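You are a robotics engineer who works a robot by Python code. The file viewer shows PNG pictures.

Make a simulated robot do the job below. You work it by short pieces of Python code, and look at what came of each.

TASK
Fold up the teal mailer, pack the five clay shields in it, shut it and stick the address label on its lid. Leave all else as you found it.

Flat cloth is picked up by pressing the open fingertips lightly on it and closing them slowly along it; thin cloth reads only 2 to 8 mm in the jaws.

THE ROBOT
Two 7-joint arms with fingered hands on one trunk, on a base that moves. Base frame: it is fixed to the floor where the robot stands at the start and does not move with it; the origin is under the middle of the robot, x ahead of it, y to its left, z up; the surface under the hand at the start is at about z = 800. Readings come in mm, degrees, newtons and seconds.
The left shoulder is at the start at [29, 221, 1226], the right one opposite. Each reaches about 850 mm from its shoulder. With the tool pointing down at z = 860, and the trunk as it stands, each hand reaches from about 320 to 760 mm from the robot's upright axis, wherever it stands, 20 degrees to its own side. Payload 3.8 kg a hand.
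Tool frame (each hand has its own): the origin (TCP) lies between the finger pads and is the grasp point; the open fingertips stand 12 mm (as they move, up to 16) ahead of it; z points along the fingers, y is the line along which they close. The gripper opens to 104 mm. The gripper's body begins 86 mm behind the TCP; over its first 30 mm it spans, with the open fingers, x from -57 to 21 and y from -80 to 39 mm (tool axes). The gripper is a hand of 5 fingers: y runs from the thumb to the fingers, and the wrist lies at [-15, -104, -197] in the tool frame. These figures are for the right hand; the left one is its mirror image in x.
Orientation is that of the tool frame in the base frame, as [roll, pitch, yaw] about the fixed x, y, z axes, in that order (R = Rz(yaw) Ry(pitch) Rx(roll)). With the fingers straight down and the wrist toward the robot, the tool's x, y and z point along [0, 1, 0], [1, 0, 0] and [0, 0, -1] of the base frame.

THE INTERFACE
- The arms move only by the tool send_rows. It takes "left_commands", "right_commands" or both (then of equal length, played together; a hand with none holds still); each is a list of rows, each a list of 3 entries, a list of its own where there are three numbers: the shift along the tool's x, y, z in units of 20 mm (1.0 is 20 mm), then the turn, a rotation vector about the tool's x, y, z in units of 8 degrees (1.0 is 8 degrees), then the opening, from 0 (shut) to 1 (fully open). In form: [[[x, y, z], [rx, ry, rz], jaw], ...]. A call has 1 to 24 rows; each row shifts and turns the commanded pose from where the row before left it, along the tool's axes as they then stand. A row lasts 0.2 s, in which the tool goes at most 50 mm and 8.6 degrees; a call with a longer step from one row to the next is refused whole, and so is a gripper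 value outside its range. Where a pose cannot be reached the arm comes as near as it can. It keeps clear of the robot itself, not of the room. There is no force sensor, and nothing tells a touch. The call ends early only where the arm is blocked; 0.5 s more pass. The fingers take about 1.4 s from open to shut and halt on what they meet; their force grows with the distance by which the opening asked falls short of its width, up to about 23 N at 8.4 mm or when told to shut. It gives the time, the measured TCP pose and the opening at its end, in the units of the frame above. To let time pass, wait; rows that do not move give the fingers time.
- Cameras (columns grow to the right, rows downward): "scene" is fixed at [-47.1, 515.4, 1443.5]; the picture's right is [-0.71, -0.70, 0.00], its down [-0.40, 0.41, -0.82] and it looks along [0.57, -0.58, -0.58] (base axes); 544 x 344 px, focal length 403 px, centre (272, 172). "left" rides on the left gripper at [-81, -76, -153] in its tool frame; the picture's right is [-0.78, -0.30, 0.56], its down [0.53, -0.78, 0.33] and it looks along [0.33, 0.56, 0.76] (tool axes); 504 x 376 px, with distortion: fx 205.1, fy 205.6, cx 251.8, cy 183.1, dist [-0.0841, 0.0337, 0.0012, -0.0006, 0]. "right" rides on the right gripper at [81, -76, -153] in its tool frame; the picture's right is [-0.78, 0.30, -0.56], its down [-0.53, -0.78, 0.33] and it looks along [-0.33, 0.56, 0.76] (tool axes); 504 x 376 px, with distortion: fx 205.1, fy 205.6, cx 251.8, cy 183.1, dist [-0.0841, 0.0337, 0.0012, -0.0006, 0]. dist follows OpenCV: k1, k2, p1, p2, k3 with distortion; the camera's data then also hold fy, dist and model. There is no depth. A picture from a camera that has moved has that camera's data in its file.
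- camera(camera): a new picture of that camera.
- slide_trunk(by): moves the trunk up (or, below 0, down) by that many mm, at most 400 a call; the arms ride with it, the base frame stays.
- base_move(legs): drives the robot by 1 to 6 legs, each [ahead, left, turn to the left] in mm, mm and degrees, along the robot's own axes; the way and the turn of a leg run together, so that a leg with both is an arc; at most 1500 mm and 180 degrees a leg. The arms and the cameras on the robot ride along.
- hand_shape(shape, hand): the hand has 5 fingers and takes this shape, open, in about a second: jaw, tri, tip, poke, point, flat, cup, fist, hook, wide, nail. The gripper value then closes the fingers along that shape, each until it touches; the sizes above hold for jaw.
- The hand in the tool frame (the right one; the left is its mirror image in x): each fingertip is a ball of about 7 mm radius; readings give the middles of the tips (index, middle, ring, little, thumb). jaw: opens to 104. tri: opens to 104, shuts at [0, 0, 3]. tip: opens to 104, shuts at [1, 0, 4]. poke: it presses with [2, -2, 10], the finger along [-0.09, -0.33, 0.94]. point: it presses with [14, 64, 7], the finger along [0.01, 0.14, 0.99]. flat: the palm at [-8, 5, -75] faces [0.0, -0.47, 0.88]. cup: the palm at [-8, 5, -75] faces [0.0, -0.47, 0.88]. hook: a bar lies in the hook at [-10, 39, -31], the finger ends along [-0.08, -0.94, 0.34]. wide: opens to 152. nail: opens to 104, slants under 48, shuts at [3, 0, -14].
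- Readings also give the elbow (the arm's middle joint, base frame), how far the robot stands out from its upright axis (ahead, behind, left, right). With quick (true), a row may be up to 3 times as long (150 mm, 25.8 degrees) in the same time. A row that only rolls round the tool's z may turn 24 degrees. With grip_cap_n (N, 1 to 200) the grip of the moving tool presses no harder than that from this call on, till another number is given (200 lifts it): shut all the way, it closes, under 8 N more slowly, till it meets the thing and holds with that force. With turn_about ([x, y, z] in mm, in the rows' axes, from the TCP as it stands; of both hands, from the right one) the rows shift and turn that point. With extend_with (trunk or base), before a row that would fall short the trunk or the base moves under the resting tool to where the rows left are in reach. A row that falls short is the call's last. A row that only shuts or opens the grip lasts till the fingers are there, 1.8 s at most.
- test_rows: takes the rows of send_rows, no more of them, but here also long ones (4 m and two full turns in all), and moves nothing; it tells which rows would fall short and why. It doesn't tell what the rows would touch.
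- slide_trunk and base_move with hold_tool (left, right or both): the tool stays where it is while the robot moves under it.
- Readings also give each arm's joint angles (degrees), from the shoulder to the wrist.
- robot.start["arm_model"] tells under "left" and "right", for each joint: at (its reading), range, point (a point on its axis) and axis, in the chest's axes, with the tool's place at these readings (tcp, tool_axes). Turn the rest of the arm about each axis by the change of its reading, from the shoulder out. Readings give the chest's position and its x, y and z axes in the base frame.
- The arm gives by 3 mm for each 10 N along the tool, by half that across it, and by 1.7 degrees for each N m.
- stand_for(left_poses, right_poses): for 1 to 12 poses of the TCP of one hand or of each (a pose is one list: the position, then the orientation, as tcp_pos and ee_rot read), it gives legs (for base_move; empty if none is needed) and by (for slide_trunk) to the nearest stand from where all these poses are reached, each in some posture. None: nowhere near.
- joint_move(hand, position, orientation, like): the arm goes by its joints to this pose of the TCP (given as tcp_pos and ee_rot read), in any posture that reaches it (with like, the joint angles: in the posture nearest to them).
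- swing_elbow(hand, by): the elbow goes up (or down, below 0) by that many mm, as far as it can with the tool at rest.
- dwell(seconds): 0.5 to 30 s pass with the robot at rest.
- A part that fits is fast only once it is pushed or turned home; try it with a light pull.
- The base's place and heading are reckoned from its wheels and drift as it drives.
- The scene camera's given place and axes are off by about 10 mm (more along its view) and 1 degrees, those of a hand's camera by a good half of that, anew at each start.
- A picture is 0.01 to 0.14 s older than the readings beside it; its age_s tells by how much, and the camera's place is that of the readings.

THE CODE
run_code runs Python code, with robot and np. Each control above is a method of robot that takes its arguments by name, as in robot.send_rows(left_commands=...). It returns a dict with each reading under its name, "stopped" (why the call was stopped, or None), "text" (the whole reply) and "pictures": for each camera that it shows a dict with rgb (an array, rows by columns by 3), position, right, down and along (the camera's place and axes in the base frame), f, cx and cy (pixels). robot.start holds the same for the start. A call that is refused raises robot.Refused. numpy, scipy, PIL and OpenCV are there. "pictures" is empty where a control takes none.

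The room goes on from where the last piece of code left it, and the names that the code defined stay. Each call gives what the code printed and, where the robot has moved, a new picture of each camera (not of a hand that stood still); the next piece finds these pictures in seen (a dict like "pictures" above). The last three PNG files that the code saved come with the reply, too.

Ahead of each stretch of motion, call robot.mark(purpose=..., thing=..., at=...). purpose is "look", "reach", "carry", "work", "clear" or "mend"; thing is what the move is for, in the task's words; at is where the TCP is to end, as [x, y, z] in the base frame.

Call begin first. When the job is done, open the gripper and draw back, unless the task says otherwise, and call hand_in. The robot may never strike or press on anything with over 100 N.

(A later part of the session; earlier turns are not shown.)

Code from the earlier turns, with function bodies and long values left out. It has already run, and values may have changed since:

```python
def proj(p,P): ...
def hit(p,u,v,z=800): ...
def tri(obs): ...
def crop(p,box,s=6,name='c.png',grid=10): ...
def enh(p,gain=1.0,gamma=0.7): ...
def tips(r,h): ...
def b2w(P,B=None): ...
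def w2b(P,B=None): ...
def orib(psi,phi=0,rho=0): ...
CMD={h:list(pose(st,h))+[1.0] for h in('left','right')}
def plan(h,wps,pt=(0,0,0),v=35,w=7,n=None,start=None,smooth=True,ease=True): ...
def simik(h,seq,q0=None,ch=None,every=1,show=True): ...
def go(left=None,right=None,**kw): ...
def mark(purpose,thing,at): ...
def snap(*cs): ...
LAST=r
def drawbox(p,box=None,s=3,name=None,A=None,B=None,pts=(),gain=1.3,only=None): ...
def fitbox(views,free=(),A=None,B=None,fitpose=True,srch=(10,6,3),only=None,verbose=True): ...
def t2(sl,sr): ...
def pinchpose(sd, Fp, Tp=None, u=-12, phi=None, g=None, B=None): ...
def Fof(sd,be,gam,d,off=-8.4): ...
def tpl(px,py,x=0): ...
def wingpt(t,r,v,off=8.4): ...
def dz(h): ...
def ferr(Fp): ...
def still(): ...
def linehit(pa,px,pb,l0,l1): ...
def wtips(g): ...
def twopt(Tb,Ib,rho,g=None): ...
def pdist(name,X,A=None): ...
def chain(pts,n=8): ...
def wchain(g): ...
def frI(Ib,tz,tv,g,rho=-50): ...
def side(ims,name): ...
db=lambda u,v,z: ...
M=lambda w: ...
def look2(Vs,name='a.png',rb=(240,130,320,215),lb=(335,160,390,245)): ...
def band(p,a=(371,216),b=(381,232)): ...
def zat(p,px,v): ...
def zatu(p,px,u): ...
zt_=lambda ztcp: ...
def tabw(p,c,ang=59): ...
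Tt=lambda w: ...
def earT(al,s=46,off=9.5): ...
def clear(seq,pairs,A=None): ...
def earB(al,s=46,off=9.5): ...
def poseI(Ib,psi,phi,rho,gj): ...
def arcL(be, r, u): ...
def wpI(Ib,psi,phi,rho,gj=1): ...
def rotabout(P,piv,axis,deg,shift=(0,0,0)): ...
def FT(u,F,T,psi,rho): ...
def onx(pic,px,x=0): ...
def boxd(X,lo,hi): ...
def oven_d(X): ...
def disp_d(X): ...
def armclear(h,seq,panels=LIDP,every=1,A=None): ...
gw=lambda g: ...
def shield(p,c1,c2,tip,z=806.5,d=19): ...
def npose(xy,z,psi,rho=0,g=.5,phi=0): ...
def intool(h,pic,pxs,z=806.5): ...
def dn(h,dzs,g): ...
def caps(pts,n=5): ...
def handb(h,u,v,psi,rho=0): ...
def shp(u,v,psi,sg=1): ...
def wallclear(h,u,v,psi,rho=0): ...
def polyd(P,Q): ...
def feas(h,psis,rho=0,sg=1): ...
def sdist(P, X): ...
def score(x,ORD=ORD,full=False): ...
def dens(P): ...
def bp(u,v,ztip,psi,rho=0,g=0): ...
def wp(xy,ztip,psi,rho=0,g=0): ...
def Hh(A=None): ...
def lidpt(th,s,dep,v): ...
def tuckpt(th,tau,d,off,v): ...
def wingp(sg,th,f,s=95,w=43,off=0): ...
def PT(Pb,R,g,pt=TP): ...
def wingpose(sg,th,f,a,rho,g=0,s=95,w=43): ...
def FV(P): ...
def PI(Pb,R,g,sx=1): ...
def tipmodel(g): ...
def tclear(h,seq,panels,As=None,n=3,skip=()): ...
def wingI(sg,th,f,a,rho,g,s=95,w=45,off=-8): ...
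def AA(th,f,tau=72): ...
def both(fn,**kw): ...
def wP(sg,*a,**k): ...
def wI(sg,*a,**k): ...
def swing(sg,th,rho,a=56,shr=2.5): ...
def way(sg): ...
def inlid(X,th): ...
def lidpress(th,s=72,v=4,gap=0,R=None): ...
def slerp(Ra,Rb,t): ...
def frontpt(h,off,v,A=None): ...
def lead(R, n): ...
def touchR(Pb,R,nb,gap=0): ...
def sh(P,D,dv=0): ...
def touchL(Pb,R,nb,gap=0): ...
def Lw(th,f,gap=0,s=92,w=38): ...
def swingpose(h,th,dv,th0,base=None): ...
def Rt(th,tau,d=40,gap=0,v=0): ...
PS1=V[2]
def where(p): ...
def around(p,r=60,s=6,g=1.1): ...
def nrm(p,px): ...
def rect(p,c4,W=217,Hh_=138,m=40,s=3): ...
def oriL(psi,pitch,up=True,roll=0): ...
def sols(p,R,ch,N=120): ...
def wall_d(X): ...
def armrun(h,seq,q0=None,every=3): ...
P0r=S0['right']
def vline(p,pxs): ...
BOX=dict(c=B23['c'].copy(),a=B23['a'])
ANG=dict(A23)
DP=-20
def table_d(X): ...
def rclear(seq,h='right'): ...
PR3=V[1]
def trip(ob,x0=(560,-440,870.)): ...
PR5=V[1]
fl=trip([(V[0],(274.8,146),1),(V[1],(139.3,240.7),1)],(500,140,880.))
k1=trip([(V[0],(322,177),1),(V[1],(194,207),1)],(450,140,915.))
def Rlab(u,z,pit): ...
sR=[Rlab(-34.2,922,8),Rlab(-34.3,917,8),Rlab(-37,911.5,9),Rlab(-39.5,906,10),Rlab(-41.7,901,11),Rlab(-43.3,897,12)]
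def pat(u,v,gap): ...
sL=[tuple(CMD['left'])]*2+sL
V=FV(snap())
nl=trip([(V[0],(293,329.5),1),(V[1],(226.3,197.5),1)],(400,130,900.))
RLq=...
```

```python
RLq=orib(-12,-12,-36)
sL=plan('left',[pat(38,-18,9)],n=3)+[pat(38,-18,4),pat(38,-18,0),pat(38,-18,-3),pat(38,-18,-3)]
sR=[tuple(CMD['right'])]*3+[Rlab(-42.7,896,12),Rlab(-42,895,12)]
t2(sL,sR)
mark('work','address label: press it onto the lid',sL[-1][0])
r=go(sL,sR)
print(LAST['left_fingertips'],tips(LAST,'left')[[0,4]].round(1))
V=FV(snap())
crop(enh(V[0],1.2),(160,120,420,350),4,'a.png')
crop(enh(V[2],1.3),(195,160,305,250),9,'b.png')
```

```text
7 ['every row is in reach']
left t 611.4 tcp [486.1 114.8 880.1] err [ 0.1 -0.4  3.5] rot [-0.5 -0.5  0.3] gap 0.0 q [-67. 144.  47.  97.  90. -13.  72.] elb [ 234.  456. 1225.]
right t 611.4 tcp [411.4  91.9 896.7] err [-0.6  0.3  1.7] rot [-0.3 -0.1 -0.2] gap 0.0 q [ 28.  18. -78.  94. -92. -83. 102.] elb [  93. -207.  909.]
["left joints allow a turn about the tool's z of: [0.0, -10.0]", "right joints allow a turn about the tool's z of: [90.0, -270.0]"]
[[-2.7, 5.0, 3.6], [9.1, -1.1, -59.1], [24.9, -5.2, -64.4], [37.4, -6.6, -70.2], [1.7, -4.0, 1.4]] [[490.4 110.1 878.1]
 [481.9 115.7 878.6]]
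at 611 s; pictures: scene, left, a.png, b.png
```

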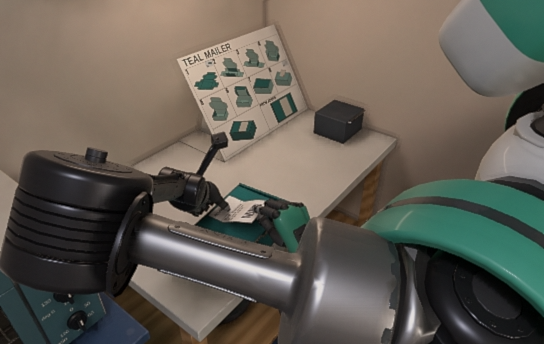

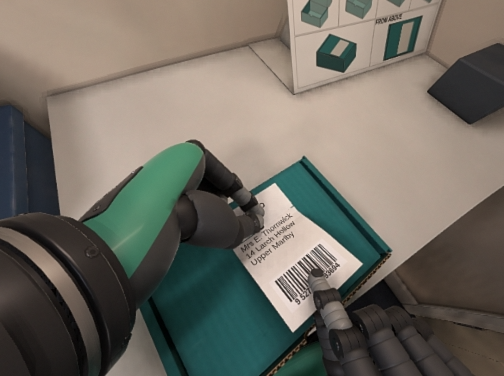

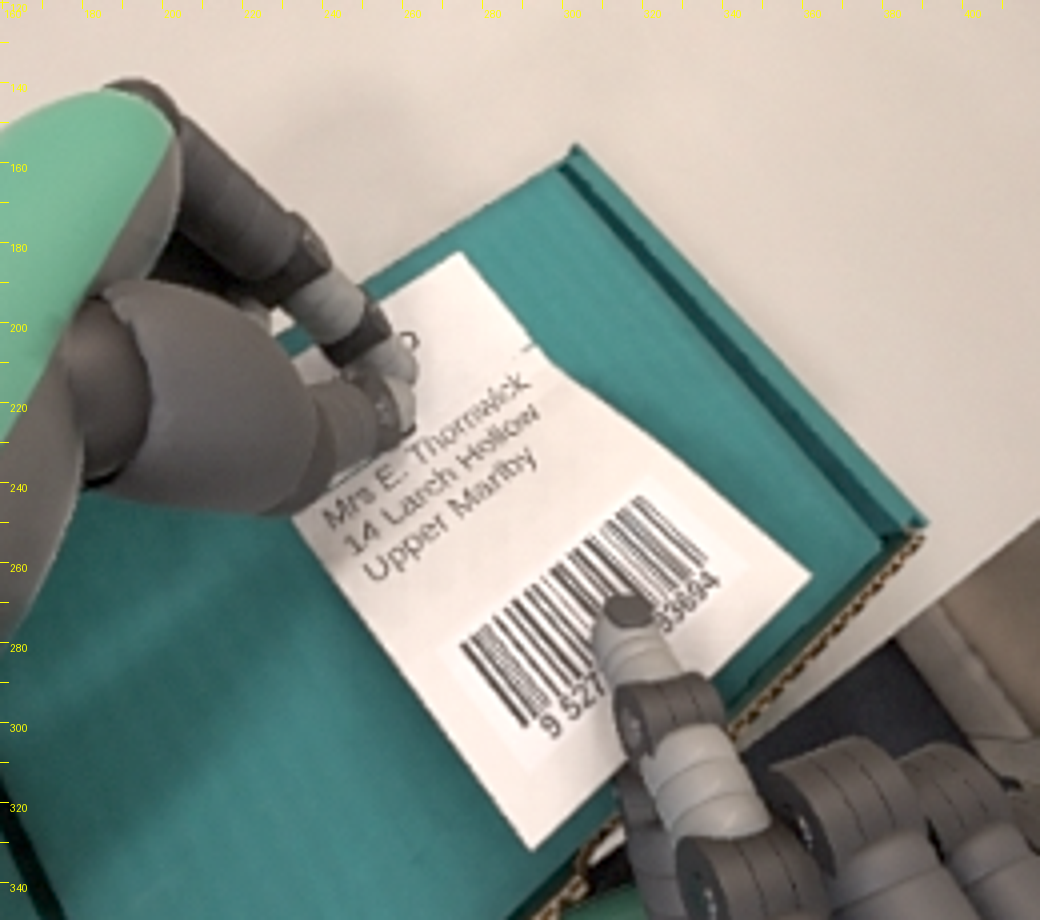

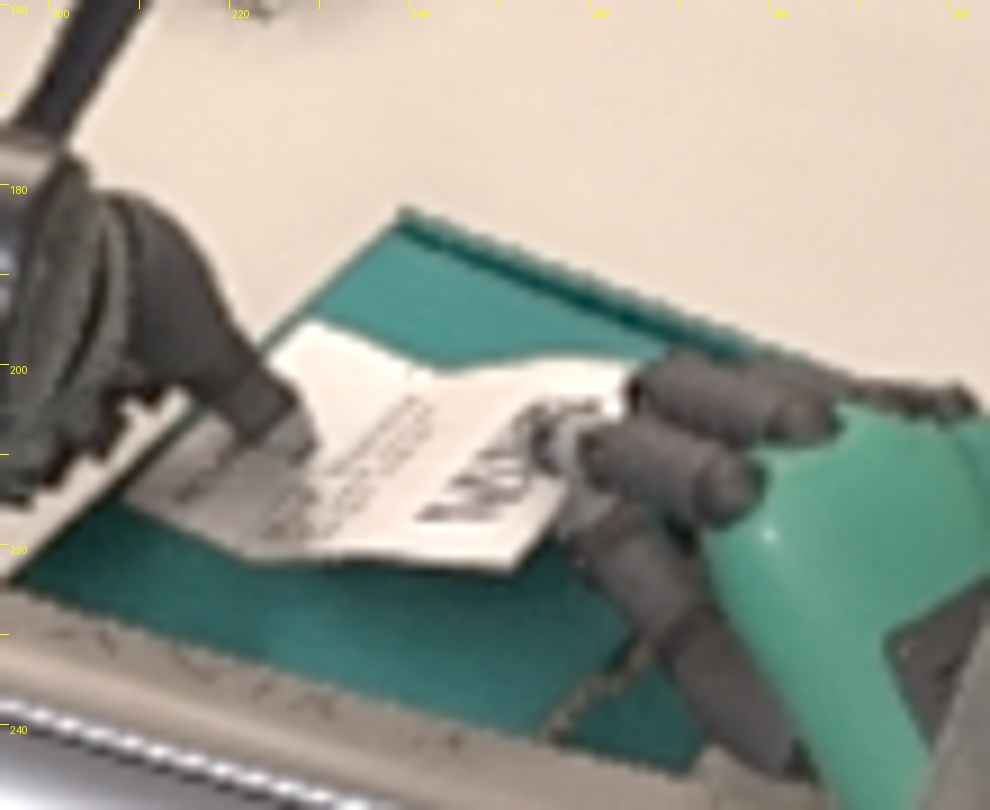

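```python
def lidmap(p,pxs): return [w2b(hit(p,*px,870)).round(1)[:2] for px in pxs]
print(lidmap(V[0],[(274.5,182.3),(297,210),(232,210.5),(233,249.5)]),'lid',lidmap(V[0],[(255,186),(298,161.5),(380,256)]))
sL=plan('left',[pat(36,-18,10),pat(12,-18,19)],v=10)
t2(sL,None)
r=go(sL,None)
V=FV(snap())
crop(enh(V[0],1.2),(160,100,420,330),4,'a.png')
crop(enh(V[2],1.3),(195,160,305,250),9,'b.png')
```

```text
[array([ 56.7, -57.7]), array([ 18.8, -57.3]), array([55.6, -2.5]), array([23.6, 17.4])] lid [array([ 64.8, -37.5]), array([ 62.6, -97.5]), array([-64.3, -94.8])]
5 ['every row is in reach']
left t 612.9 tcp [461.3 108.8 899.7] err [ 0.6 -0.4  1.1] rot [-0.3 -0.2  0.6] gap 0.0 q [-61. 143.  43. 104.  78. -13.  88.] elb [ 221.  458. 1247.]
right t 612.9 tcp [414.2  92.9 897.7] err [2.2 1.3 2.7] rot [-0.2  0.  -0.1] gap 0.0 q [ 28.  18. -78.  94. -92. -83. 102.] elb [  93. -207.  909.]
["left joints allow a turn about the tool's z of: [0.0, -30.0]"]
at 613 s; pictures: scene, left, a.png, b.png
```

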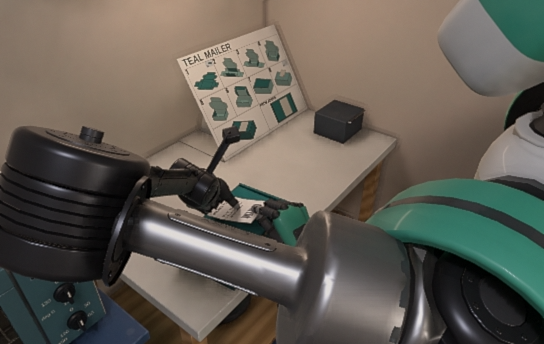

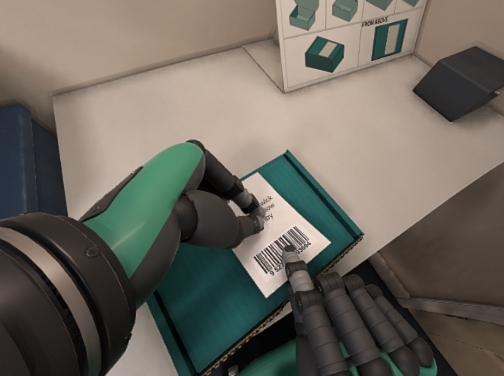

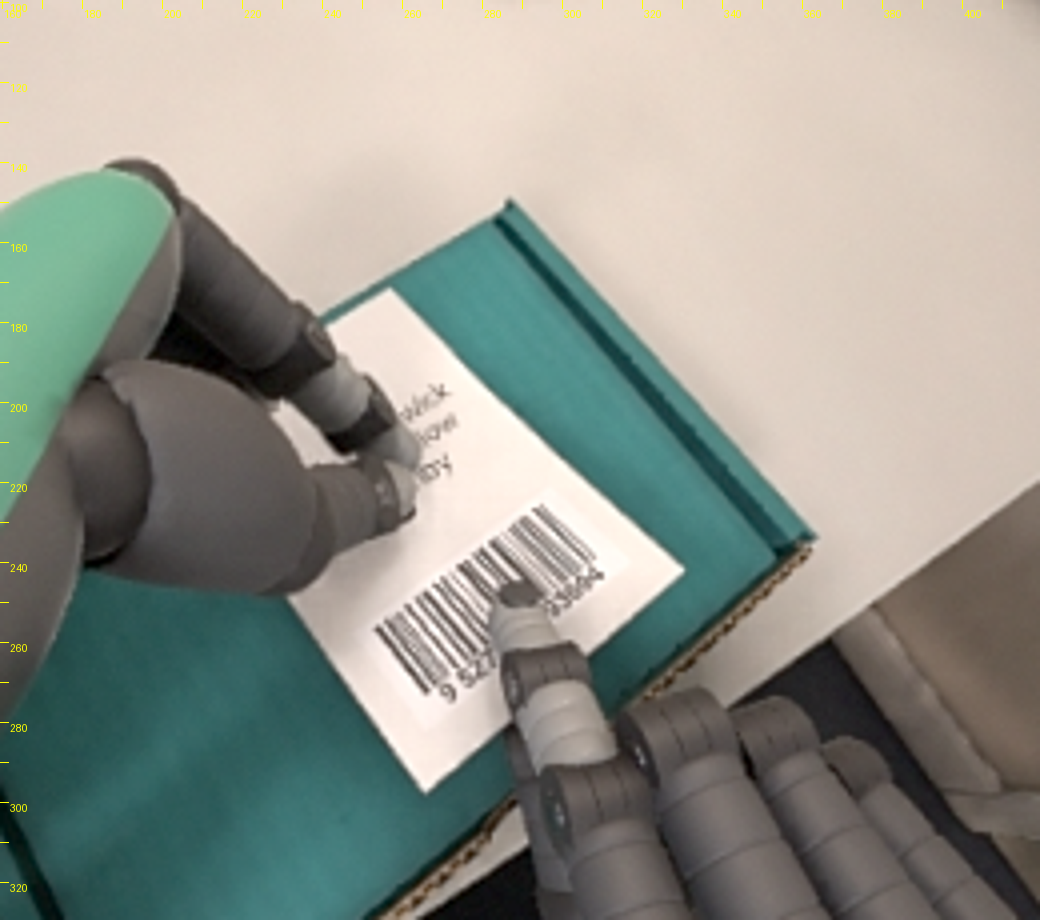

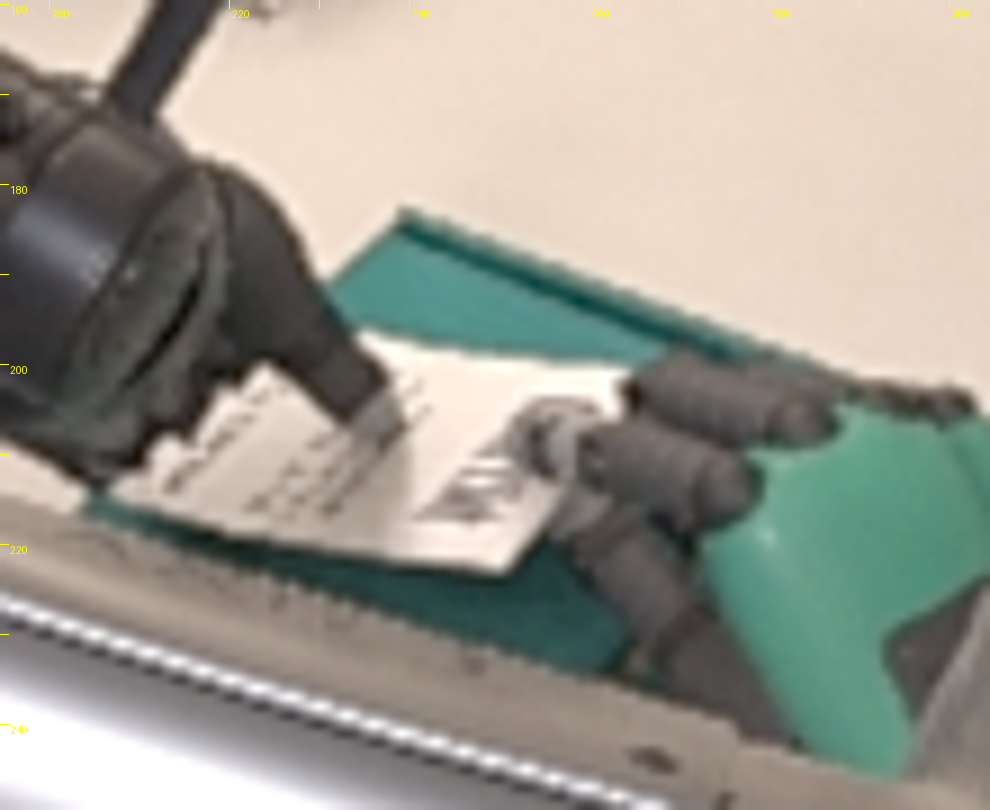

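```python
ims=[crop(enh(PR3,1.0),(120,150,185,205),12,None),crop(enh(PR5,1.0),(115,150,185,220),10,None)]
side(ims,'a.png')
side([crop(enh(P0r,.9),(285,95,345,145),12,None),crop(enh(PS1,1.0),(268,55,300,90),18,None)],'b.png')
names=[k for k,v in globals().items() if isinstance(v,(list,tuple)) and len(v) and isinstance(v[0],dict) and 'rgb' in v[0]]
c8=tri([(PR3,154,186),(PS1,282,73),(P0r,313,116)]); print(c8)
best=[]
for k in names+['PD_yellow','PD_green','PR4','PR5','PR6','PR2']:
    v=globals()[k]; v=v if isinstance(v,(list,tuple)) else [v]
    for i,p in enumerate(v):
        u=proj(p,c8[0]); h,w=p['rgb'].shape[:2]
        if 0<u[0]<w and 0<u[1]<h: best.append((round(p['f']/((c8[0]-p['position'])@p['along']),2),k,i,u.round()))
print(sorted(best,key=lambda t:-t[0])[:8])
```

```text
(array([ 816.69898293, -413.98870017,  930.96881328]), [4.018208932396431, 0.4158939368561672, 4.087389806212729])
[(np.float64(0.5), 'PR5', 0, array([145., 192.])), (np.float64(0.49), 'PR4', 0, array([154., 180.])), (np.float64(0.36), 'PR2', 0, array([312.,   7.])), (np.float64(0.34), 'PR6', 0, array([243., 278.])), (np.float64(0.3), 'P0', 2, array([283.,  73.])), (np.float64(0.3), 'V', 2, array([282.,  73.])), (np.float64(0.3), 'Pa', 2, array([283.,  73.])), (np.float64(0.3), 'Va', 2, array([283.,  73.]))]
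at 613 s; pictures: a.png, b.png
```

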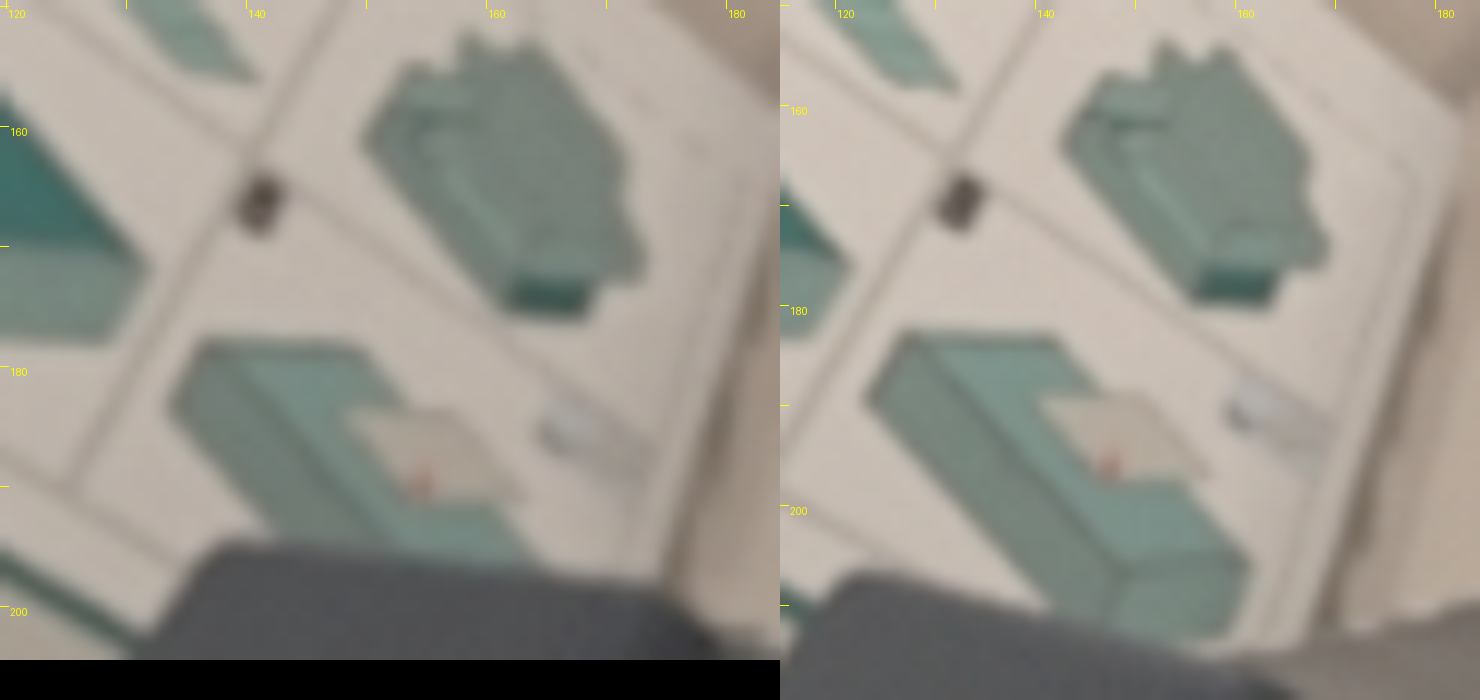

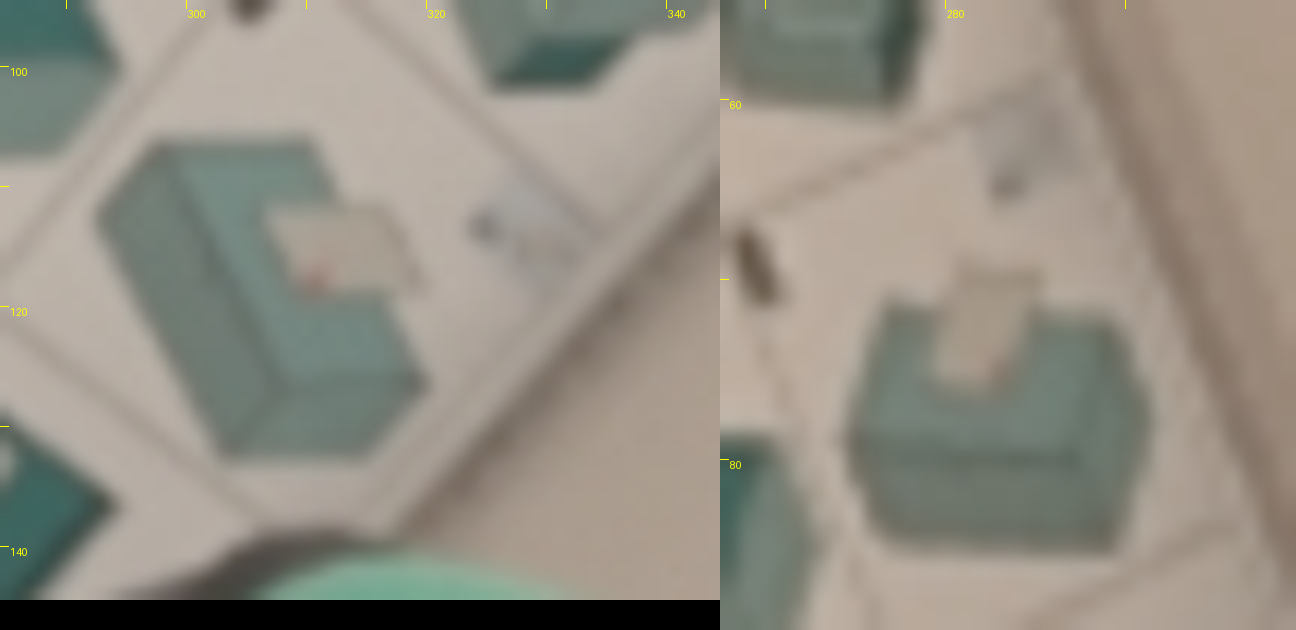

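```python
sL=plan('left',[pat(27,-18,11)],n=2)+[pat(29,-18,5),pat(29,-18,0),pat(29,-18,-4),pat(29,-18,-4)]
t2(sL,None)
r=go(sL,None)
p0,R0_,_=CMD['right']
sR=[(p0+[0,0,3],R0_,.11)]+plan('right',[(p0+db(-20,0,3),R0_,.11),(p0+db(-48,0,5),R0_,.11)],v=12,start=[p0+[0,0,3],R0_,.11])
tclear('right',sR[:2],['front','lid'],n=3)
mark('clear','address label',sR[-1][0])
r=go(None,sR)
print(LAST['left_fingertips'],tips(LAST,'left')[[0,4]].round(1))
V=FV(snap())
crop(enh(V[0],1.2),(160,120,420,350),4,'a.png')
side([crop(enh(V[1],1.8),(90,140,290,300),5,None),crop(enh(V[2],1.3),(195,160,305,250),9,None)],'b.png')
```

```text
6 ['every row is in reach']
left t 614.6 tcp [477.9 112.3 881.4] err [ 0.7 -0.8  5.8] rot [-0.5 -0.5  0.2] gap 0.0 q [-66. 144.  45.  99.  84. -12.  79.] elb [ 232.  450. 1230.]
right t 614.6 tcp [414.4  93.  897.6] err [2.4 1.4 2.6] rot [-0.3  0.1 -0.1] gap 0.0 q [ 28.  18. -78.  94. -92. -83. 103.] elb [  93. -206.  910.]
["left joints allow a turn about the tool's z of: [0.0, -20.0]"]
0 [-42. -19. 898.] 0.11 [(-5, 'body', 'table'), (4, 'th', 'front'), (5, 'th', 'lid')]
1 [-47. -19. 898.] 0.11 [(-5, 'body', 'table'), (4, 'th', 'front'), (7, 'th', 'lid')]
left t 616.5 tcp [476.7 110.9 880.2] err [-0.5 -2.2  4.6] rot [-0.7 -0.3  0.4] gap 0.0 q [-66. 144.  45.  99.  84. -12.  80.] elb [ 231.  452. 1230.]
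right t 616.5 tcp [367.4  81.3 901.5] err [2.1 0.9 1.5] rot [-0.2  0.  -0. ] gap 14.4 q [ 23.  22. -80. 102. -95. -86. 100.] elb [  67. -224.  910.]
["right joints allow a turn about the tool's z of: [100.0, -260.0]"]
[[-2.1, 2.3, 4.1], [9.2, -3.3, -56.0], [24.9, -5.2, -63.2], [37.3, -7.5, -68.8], [-1.1, -8.6, 4.1]] [[478.2 106.6 877.9]
 [467.5 108.4 879. ]]
at 618 s; pictures: scene, right, left, a.png, b.png
```

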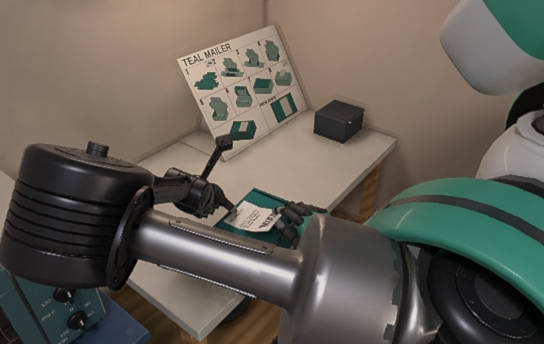

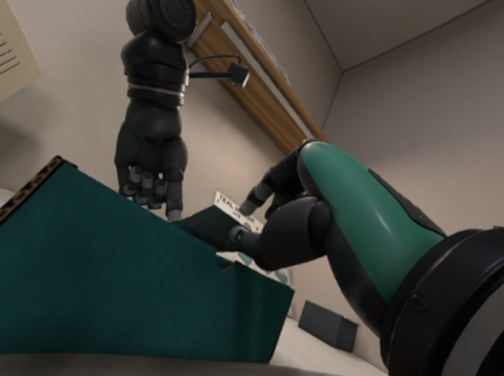

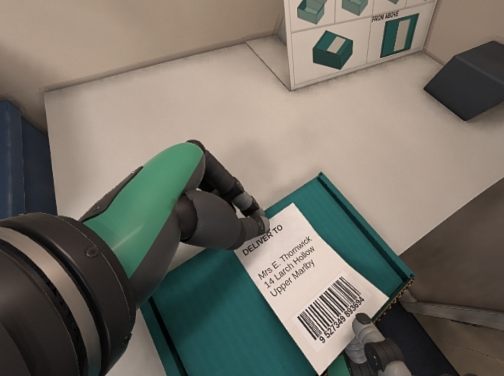

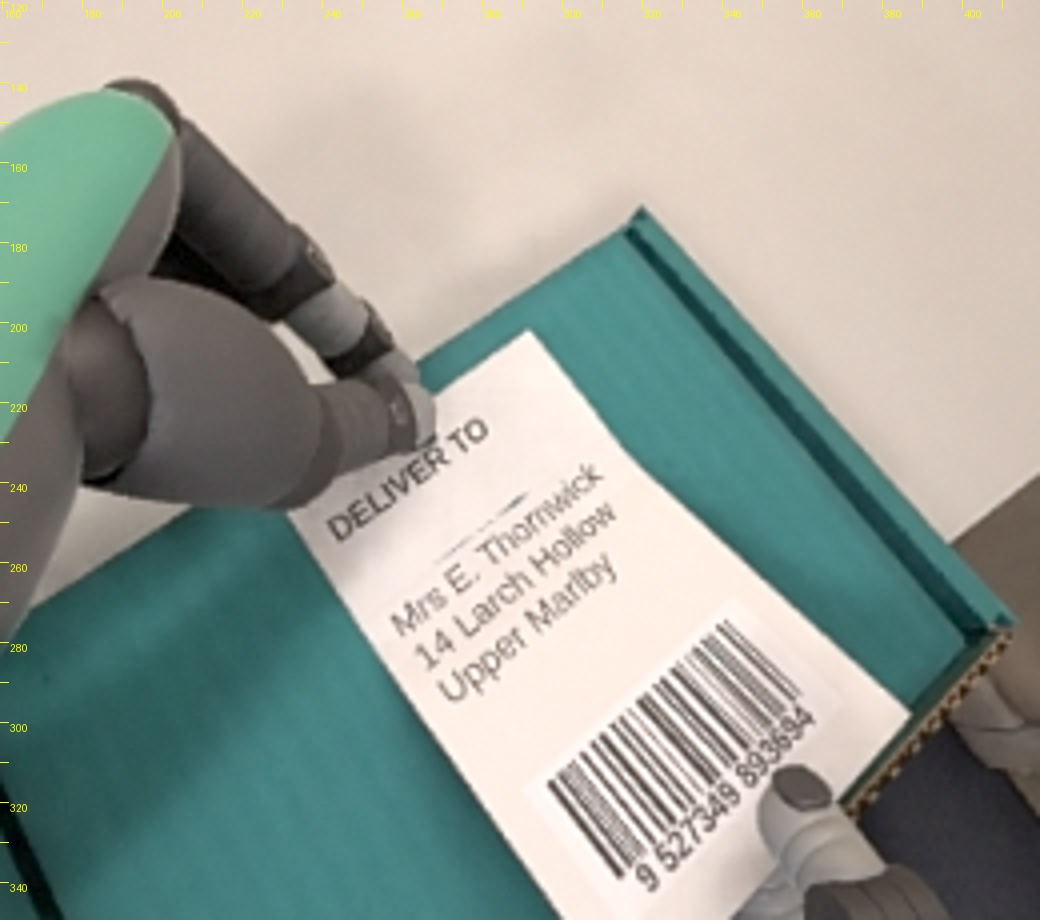

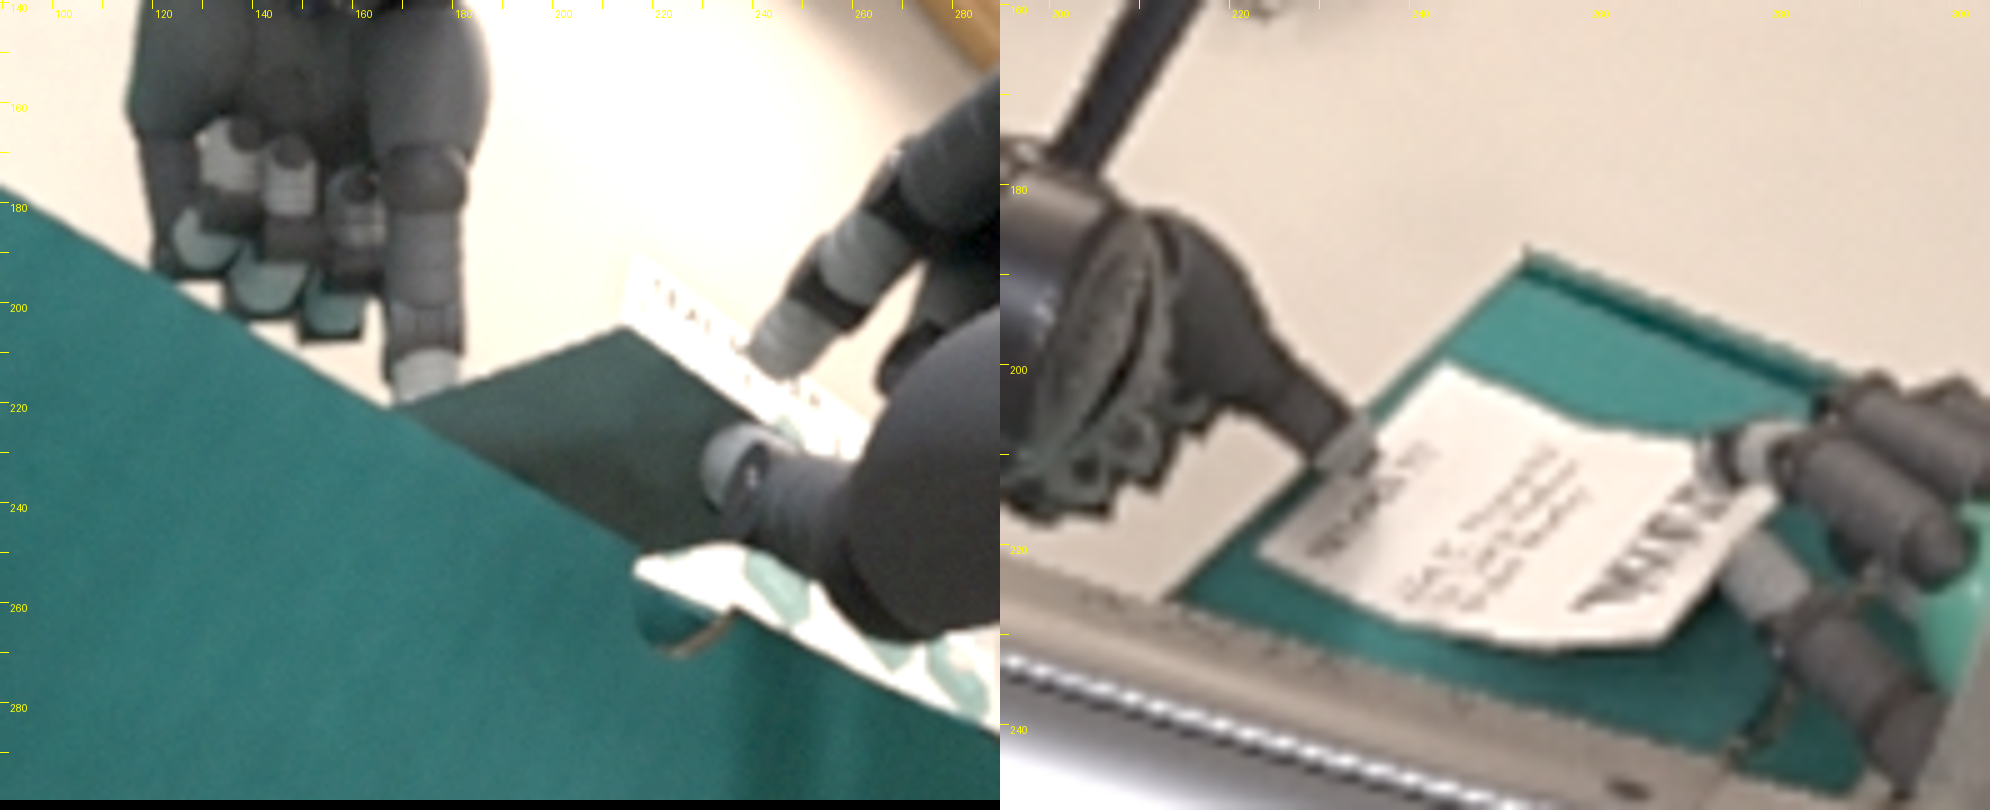

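```python
A25,B25=fitbox(V,(),dict(ANG,lid=88.4),dict(c=BOX['c']+db(-36,0,0),a=BOX['a']),srch=(8,5,3,2),only=['front','back','lid','outL','outR','base'])
BOX=dict(c=B25['c'].copy(),a=B25['a'])
print(lidmap(V[0],[(291.5,202),(318,235),(268,217),(230,248),(246,270)]),'lid',lidmap(V[0],[(263,210),(316,177),(400.5,278),(166,271.5)]))
nl=trip([(V[1],(214.3,204.8),1),(V[2],(268.3,230.3),1)],(360,120,900.)); print('NL',w2b(nl).round(1))
print('R tips',[w2b(t).round(1) for t in tips(LAST,'right')[[0,4]]],'L tips',[w2b(t).round(1) for t in tips(LAST,'left')[[0,4]]])
for c in ((-67,108.5),(-67,-108.5),(0,0)):
    X=b2w(np.array([*c,800.])); print(X.round(), 'margin',(X[0]-(373.5-.115*X[1])).round())
drawbox(V[0],(130,150,430,376),4,'a.png',A25,BOX,only=['lid','front'],gain=1.2)
```

```text
n [64, 65, 52] med 0.44 c [413.2 109.5] a 12.53 {}
[array([ 55.7, -55.4]), array([ 14.6, -55.6]), array([ 56.3, -25.5]), array([51.8, 21.1]), array([28. , 19.5])] lid [array([ 64.9, -25.7]), array([ 63.4, -97.8]), array([-60.8, -94.6]), array([65.3, 77.7])]
[357.8 116.7 896.1] [ 0.4  0.1 -0.8  0.4]
NL [-52.5  19.1 896.1]
R tips [array([-43.9, -18.4, 913.3]), array([-50.7, -17.2, 886.5])] L tips [array([ 62.9, -17. , 877.9]), array([ 52.8, -12.9, 879. ])]
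[324. 201. 800.] margin -26.0
[371. -11. 800.] margin -3.0
[413. 109. 800.] margin 52.0
at 618 s; pictures: a.png
```

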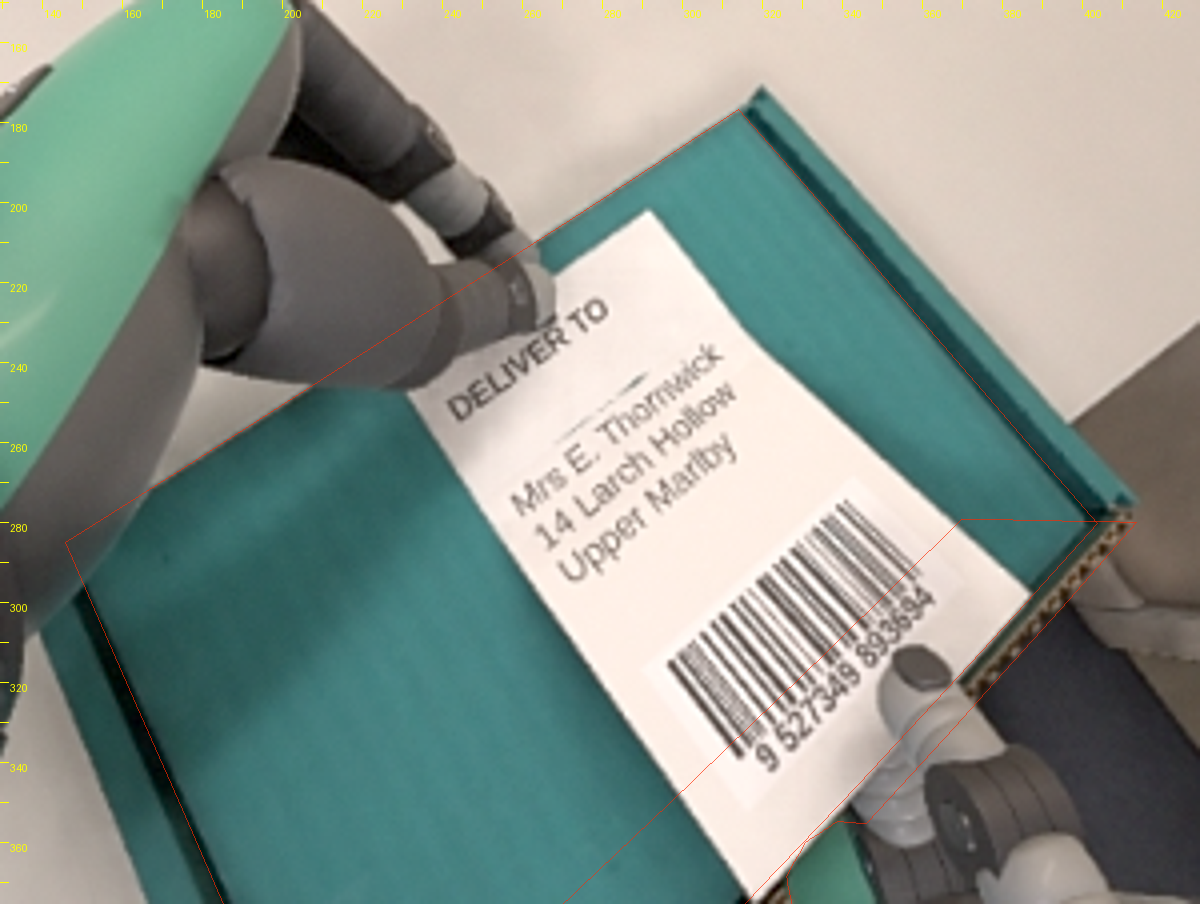

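```python
p0,R0_,g0=CMD['right']
sR=plan('right',[(p0+db(-17,0,-1),R0_,g0)],n=4)
r=go(None,sR)
V=FV(snap())
A26,B26=fitbox(V,(),A25,BOX,srch=(8,5,3,2),only=['front','back','lid','outL','outR','base'])
crop(enh(V[0],1.2),(160,140,430,376),4,'a.png')
side([crop(enh(V[1],1.8),(90,140,290,300),5,None),crop(enh(V[2],1.3),(205,170,315,260),9,None)],'b.png')
```

```text
left t 621.0 tcp [477.6 111.  880.3] err [ 0.4 -2.1  4.7] rot [-0.7 -0.3  0.5] gap 0.0 q [-66. 144.  45. 100.  84. -12.  80.] elb [ 228.  458. 1226.]
right t 621.0 tcp [348.   76.6 900.8] err [-0.7 -0.1  1.8] rot [-0.2 -0.1 -0. ] gap 13.3 q [ 22.  24. -82. 104. -96. -88.  98.] elb [  62. -231.  903.]
["right joints allow a turn about the tool's z of: [100.0, -260.0]"]
n [70, 102, 55] med 1.01 c [413.1 108.1] a 12.75 {}
at 622 s; pictures: scene, right, a.png, b.png
```

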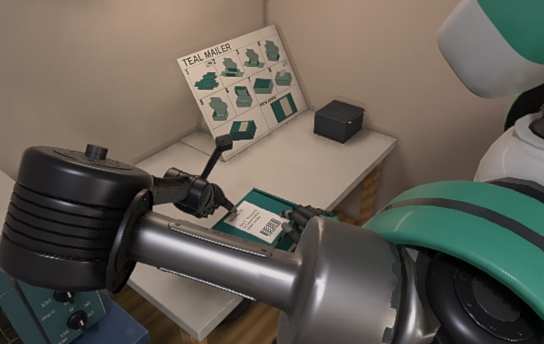

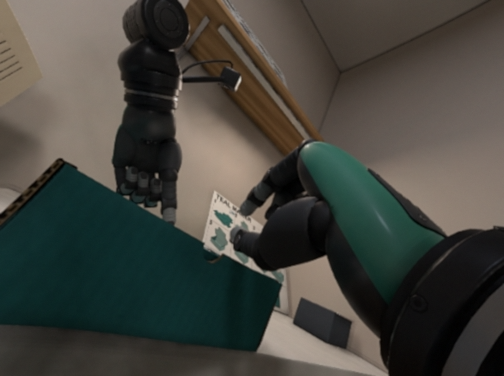

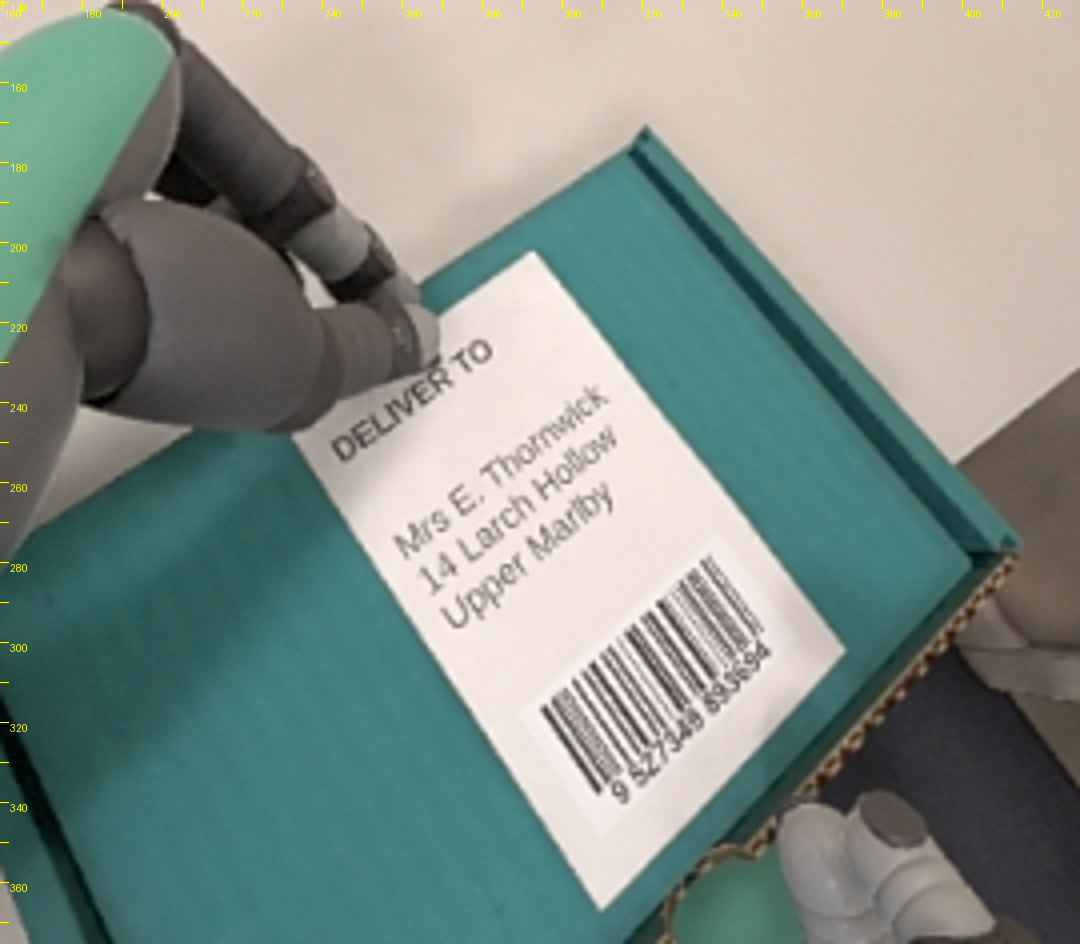

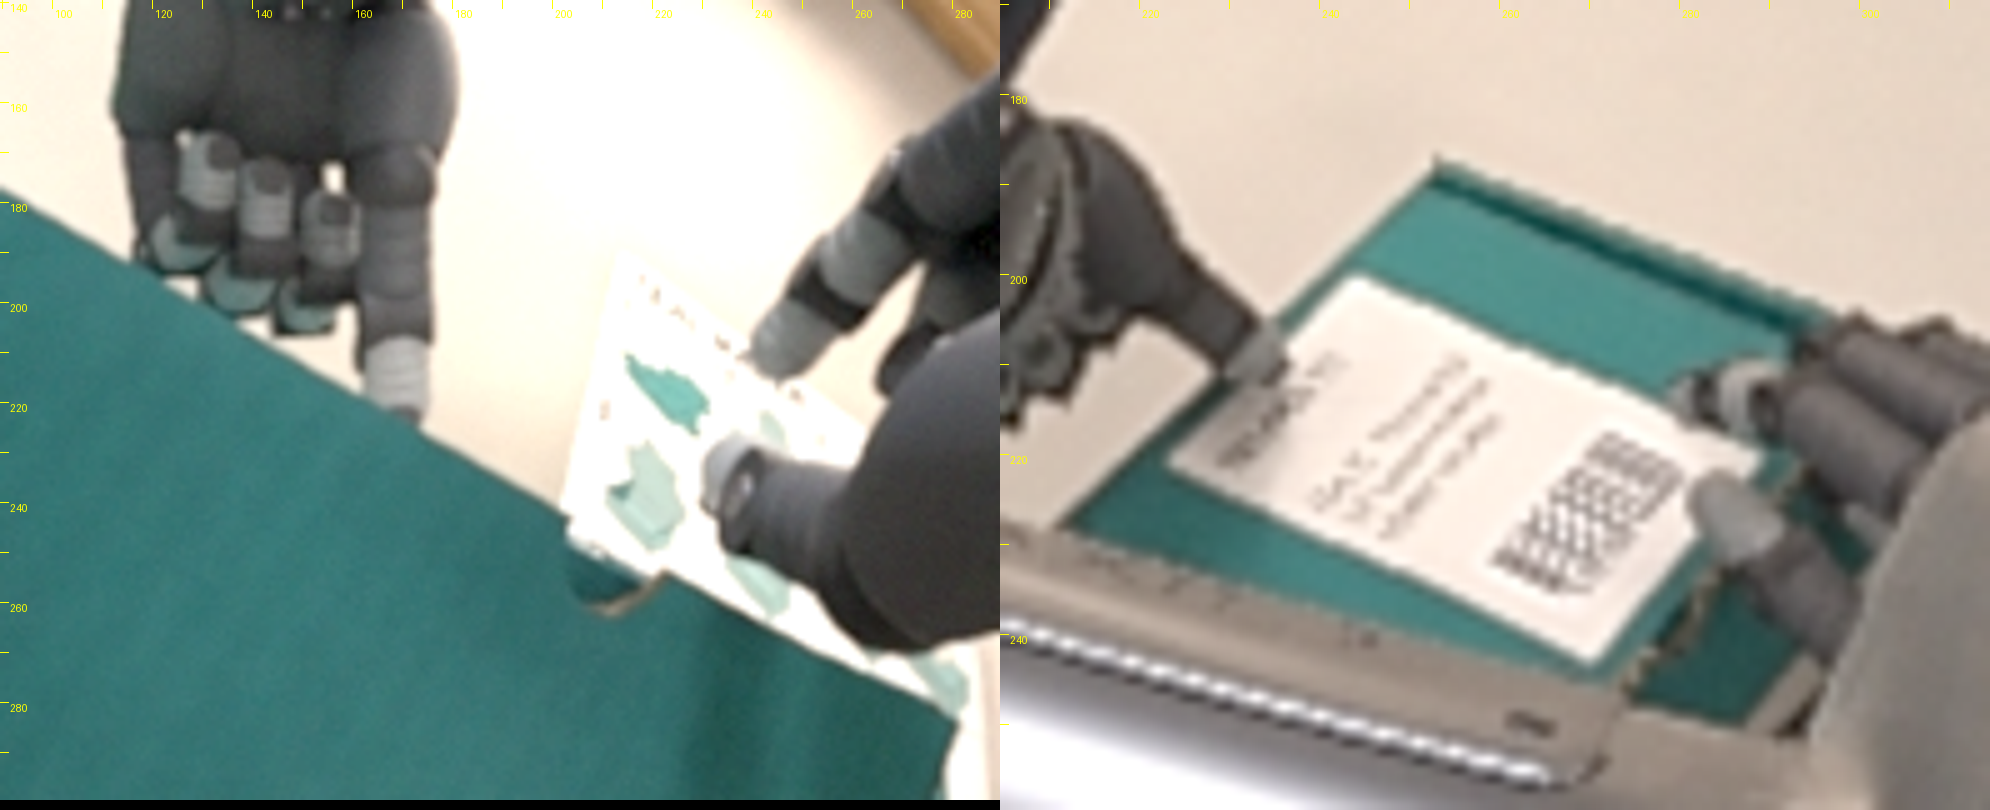

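```python
BOX=dict(c=(B26['c']+B25['c'])/2,a=12.6); ANG=dict(A25,front=86)
p0,R0_,g0=CMD['right']; print(w2b(p0).round())
RF=oriL(BOX['a']+DP,16,True)
fw=touchR(frontpt(45,1.25,-3),RF,(1,0,0),2); print(w2b(fw[0]).round(1))
sR=plan('right',[(b2w(np.array([-90,-14,888.])),RF,.04),(b2w(np.array([-92,-6,856.])),RF,0),fw],v=16)
push=[sh(fw,D) for D in (5,12,20,28,36,43,48)]
tclear('right',sR,['front','lid'],n=3); rclear([sR[-1],push[-1]])
t2(None,sR+push); armrun('right',sR+push,every=4)
```

```text
[-70. -17. 899.]
[-86.   -2.4 843.1]
0 [-77. -16. 897.] 0.09 [(-2, 'body', 'table'), (8, 'th', 'front'), (12, 'th', 'lid')]
1 [-89. -14. 890.] 0.05 [(0, 'body', 'table'), (12, 'th', 'front'), (18, 'th', 'lid')]
2 [-92. -12. 876.] 0.02 [(-11, 'body', 'table'), (11, 'th', 'front'), (12, 'idx', 'front')]
3 [-92.  -8. 862.] 0.01 [(-25, 'body', 'table'), (5, 'cam', 'table'), (7, 'idx', 'front')]
4 [-90.  -4. 849.] 0.00 [(-39, 'body', 'table'), (-8, 'cam', 'table'), (5, 'idx', 'front')]
5 [-86.  -2. 843.] 0.00 [(-45, 'body', 'table'), (-14, 'cam', 'table'), (2, 'idx', 'front')]
0 [330.  88. 843.] [(40, 'th', 'table'), (48, 'idx', 'table'), (76, 'curl', 'table')]
1 [377.  98. 843.] [(26, 'th', 'table'), (40, 'idx', 'table'), (51, 'curl', 'table')]
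13 ['every row is in reach']
   0 [342.  76. 897.] [ 22.  24. -82. 105. -96. -88.  98.] e0 elb [  58. -233.  904.] wall 338
   4 [326.  85. 849.] [ 19.  20. -83.  97. -96. -92. 101.] e0 elb [  45. -212.  895.] wall 361
   8 [349.  92. 843.] [ 21.  17. -82.  92. -95. -90. 103.] e0 elb [  56. -200.  894.] wall 371
   12 [377.  98. 843.] [ 23.  15. -80.  89. -93. -88. 104.] e0 elb [  68. -190.  896.] wall 380
  min wall 338
at 625 s; pictures: scene
```

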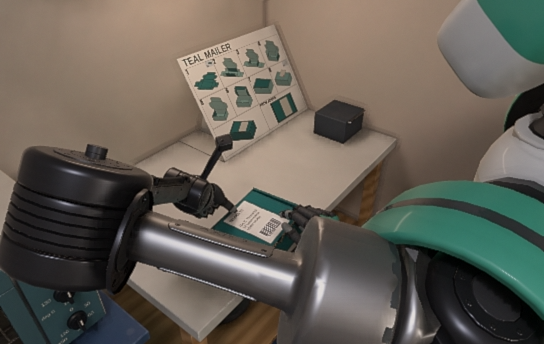

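```python
sL=plan('left',[(CMD['left'][0]+[0,0,12],RLq,0),pat(45,-18,14)],n=5)
t2(sL,sR+push)
mark('mend','mailer dragged to the table edge: push it back',push[-1][0])
r=go(sL,sR+push)
V=FV(snap())
A27,B27=fitbox(V,(),ANG,dict(c=BOX['c']+db(45,0,0),a=BOX['a']),srch=(8,5,3,2),only=['front','back','lid','outL','outR','base'])
drawbox(V[0],(130,100,420,376),4,'a.png',A27,B27,only=['lid','front','outR'],gain=1.2)
crop(enh(V[2],1.3),(185,160,305,260),9,'b.png')
```

```text
13 ['every row is in reach']
left t 630.1 tcp [457.6 106.7 894.5] err [0.3 1.3 0.9] rot [-0.3 -0.1  0.5] gap 0.0 q [-62. 143.  45. 105.  75. -14.  91.] elb [ 222.  461. 1244.]
right t 630.1 tcp [377.4  98.8 843.6] err [0.9 0.7 0.5] rot [-0.  -0.2 -0.2] gap 0.1 q [ 22.  15. -79.  89. -94. -87. 104.] elb [  67. -189.  893.]
["left joints allow a turn about the tool's z of: [10.0, -30.0]", "right joints allow a turn about the tool's z of: [90.0, -260.0]"]
n [77, 90, 69] med 0.80 c [457.2 120.9] a 15.35 {}
at 632 s; pictures: scene, right, left, a.png, b.png
```

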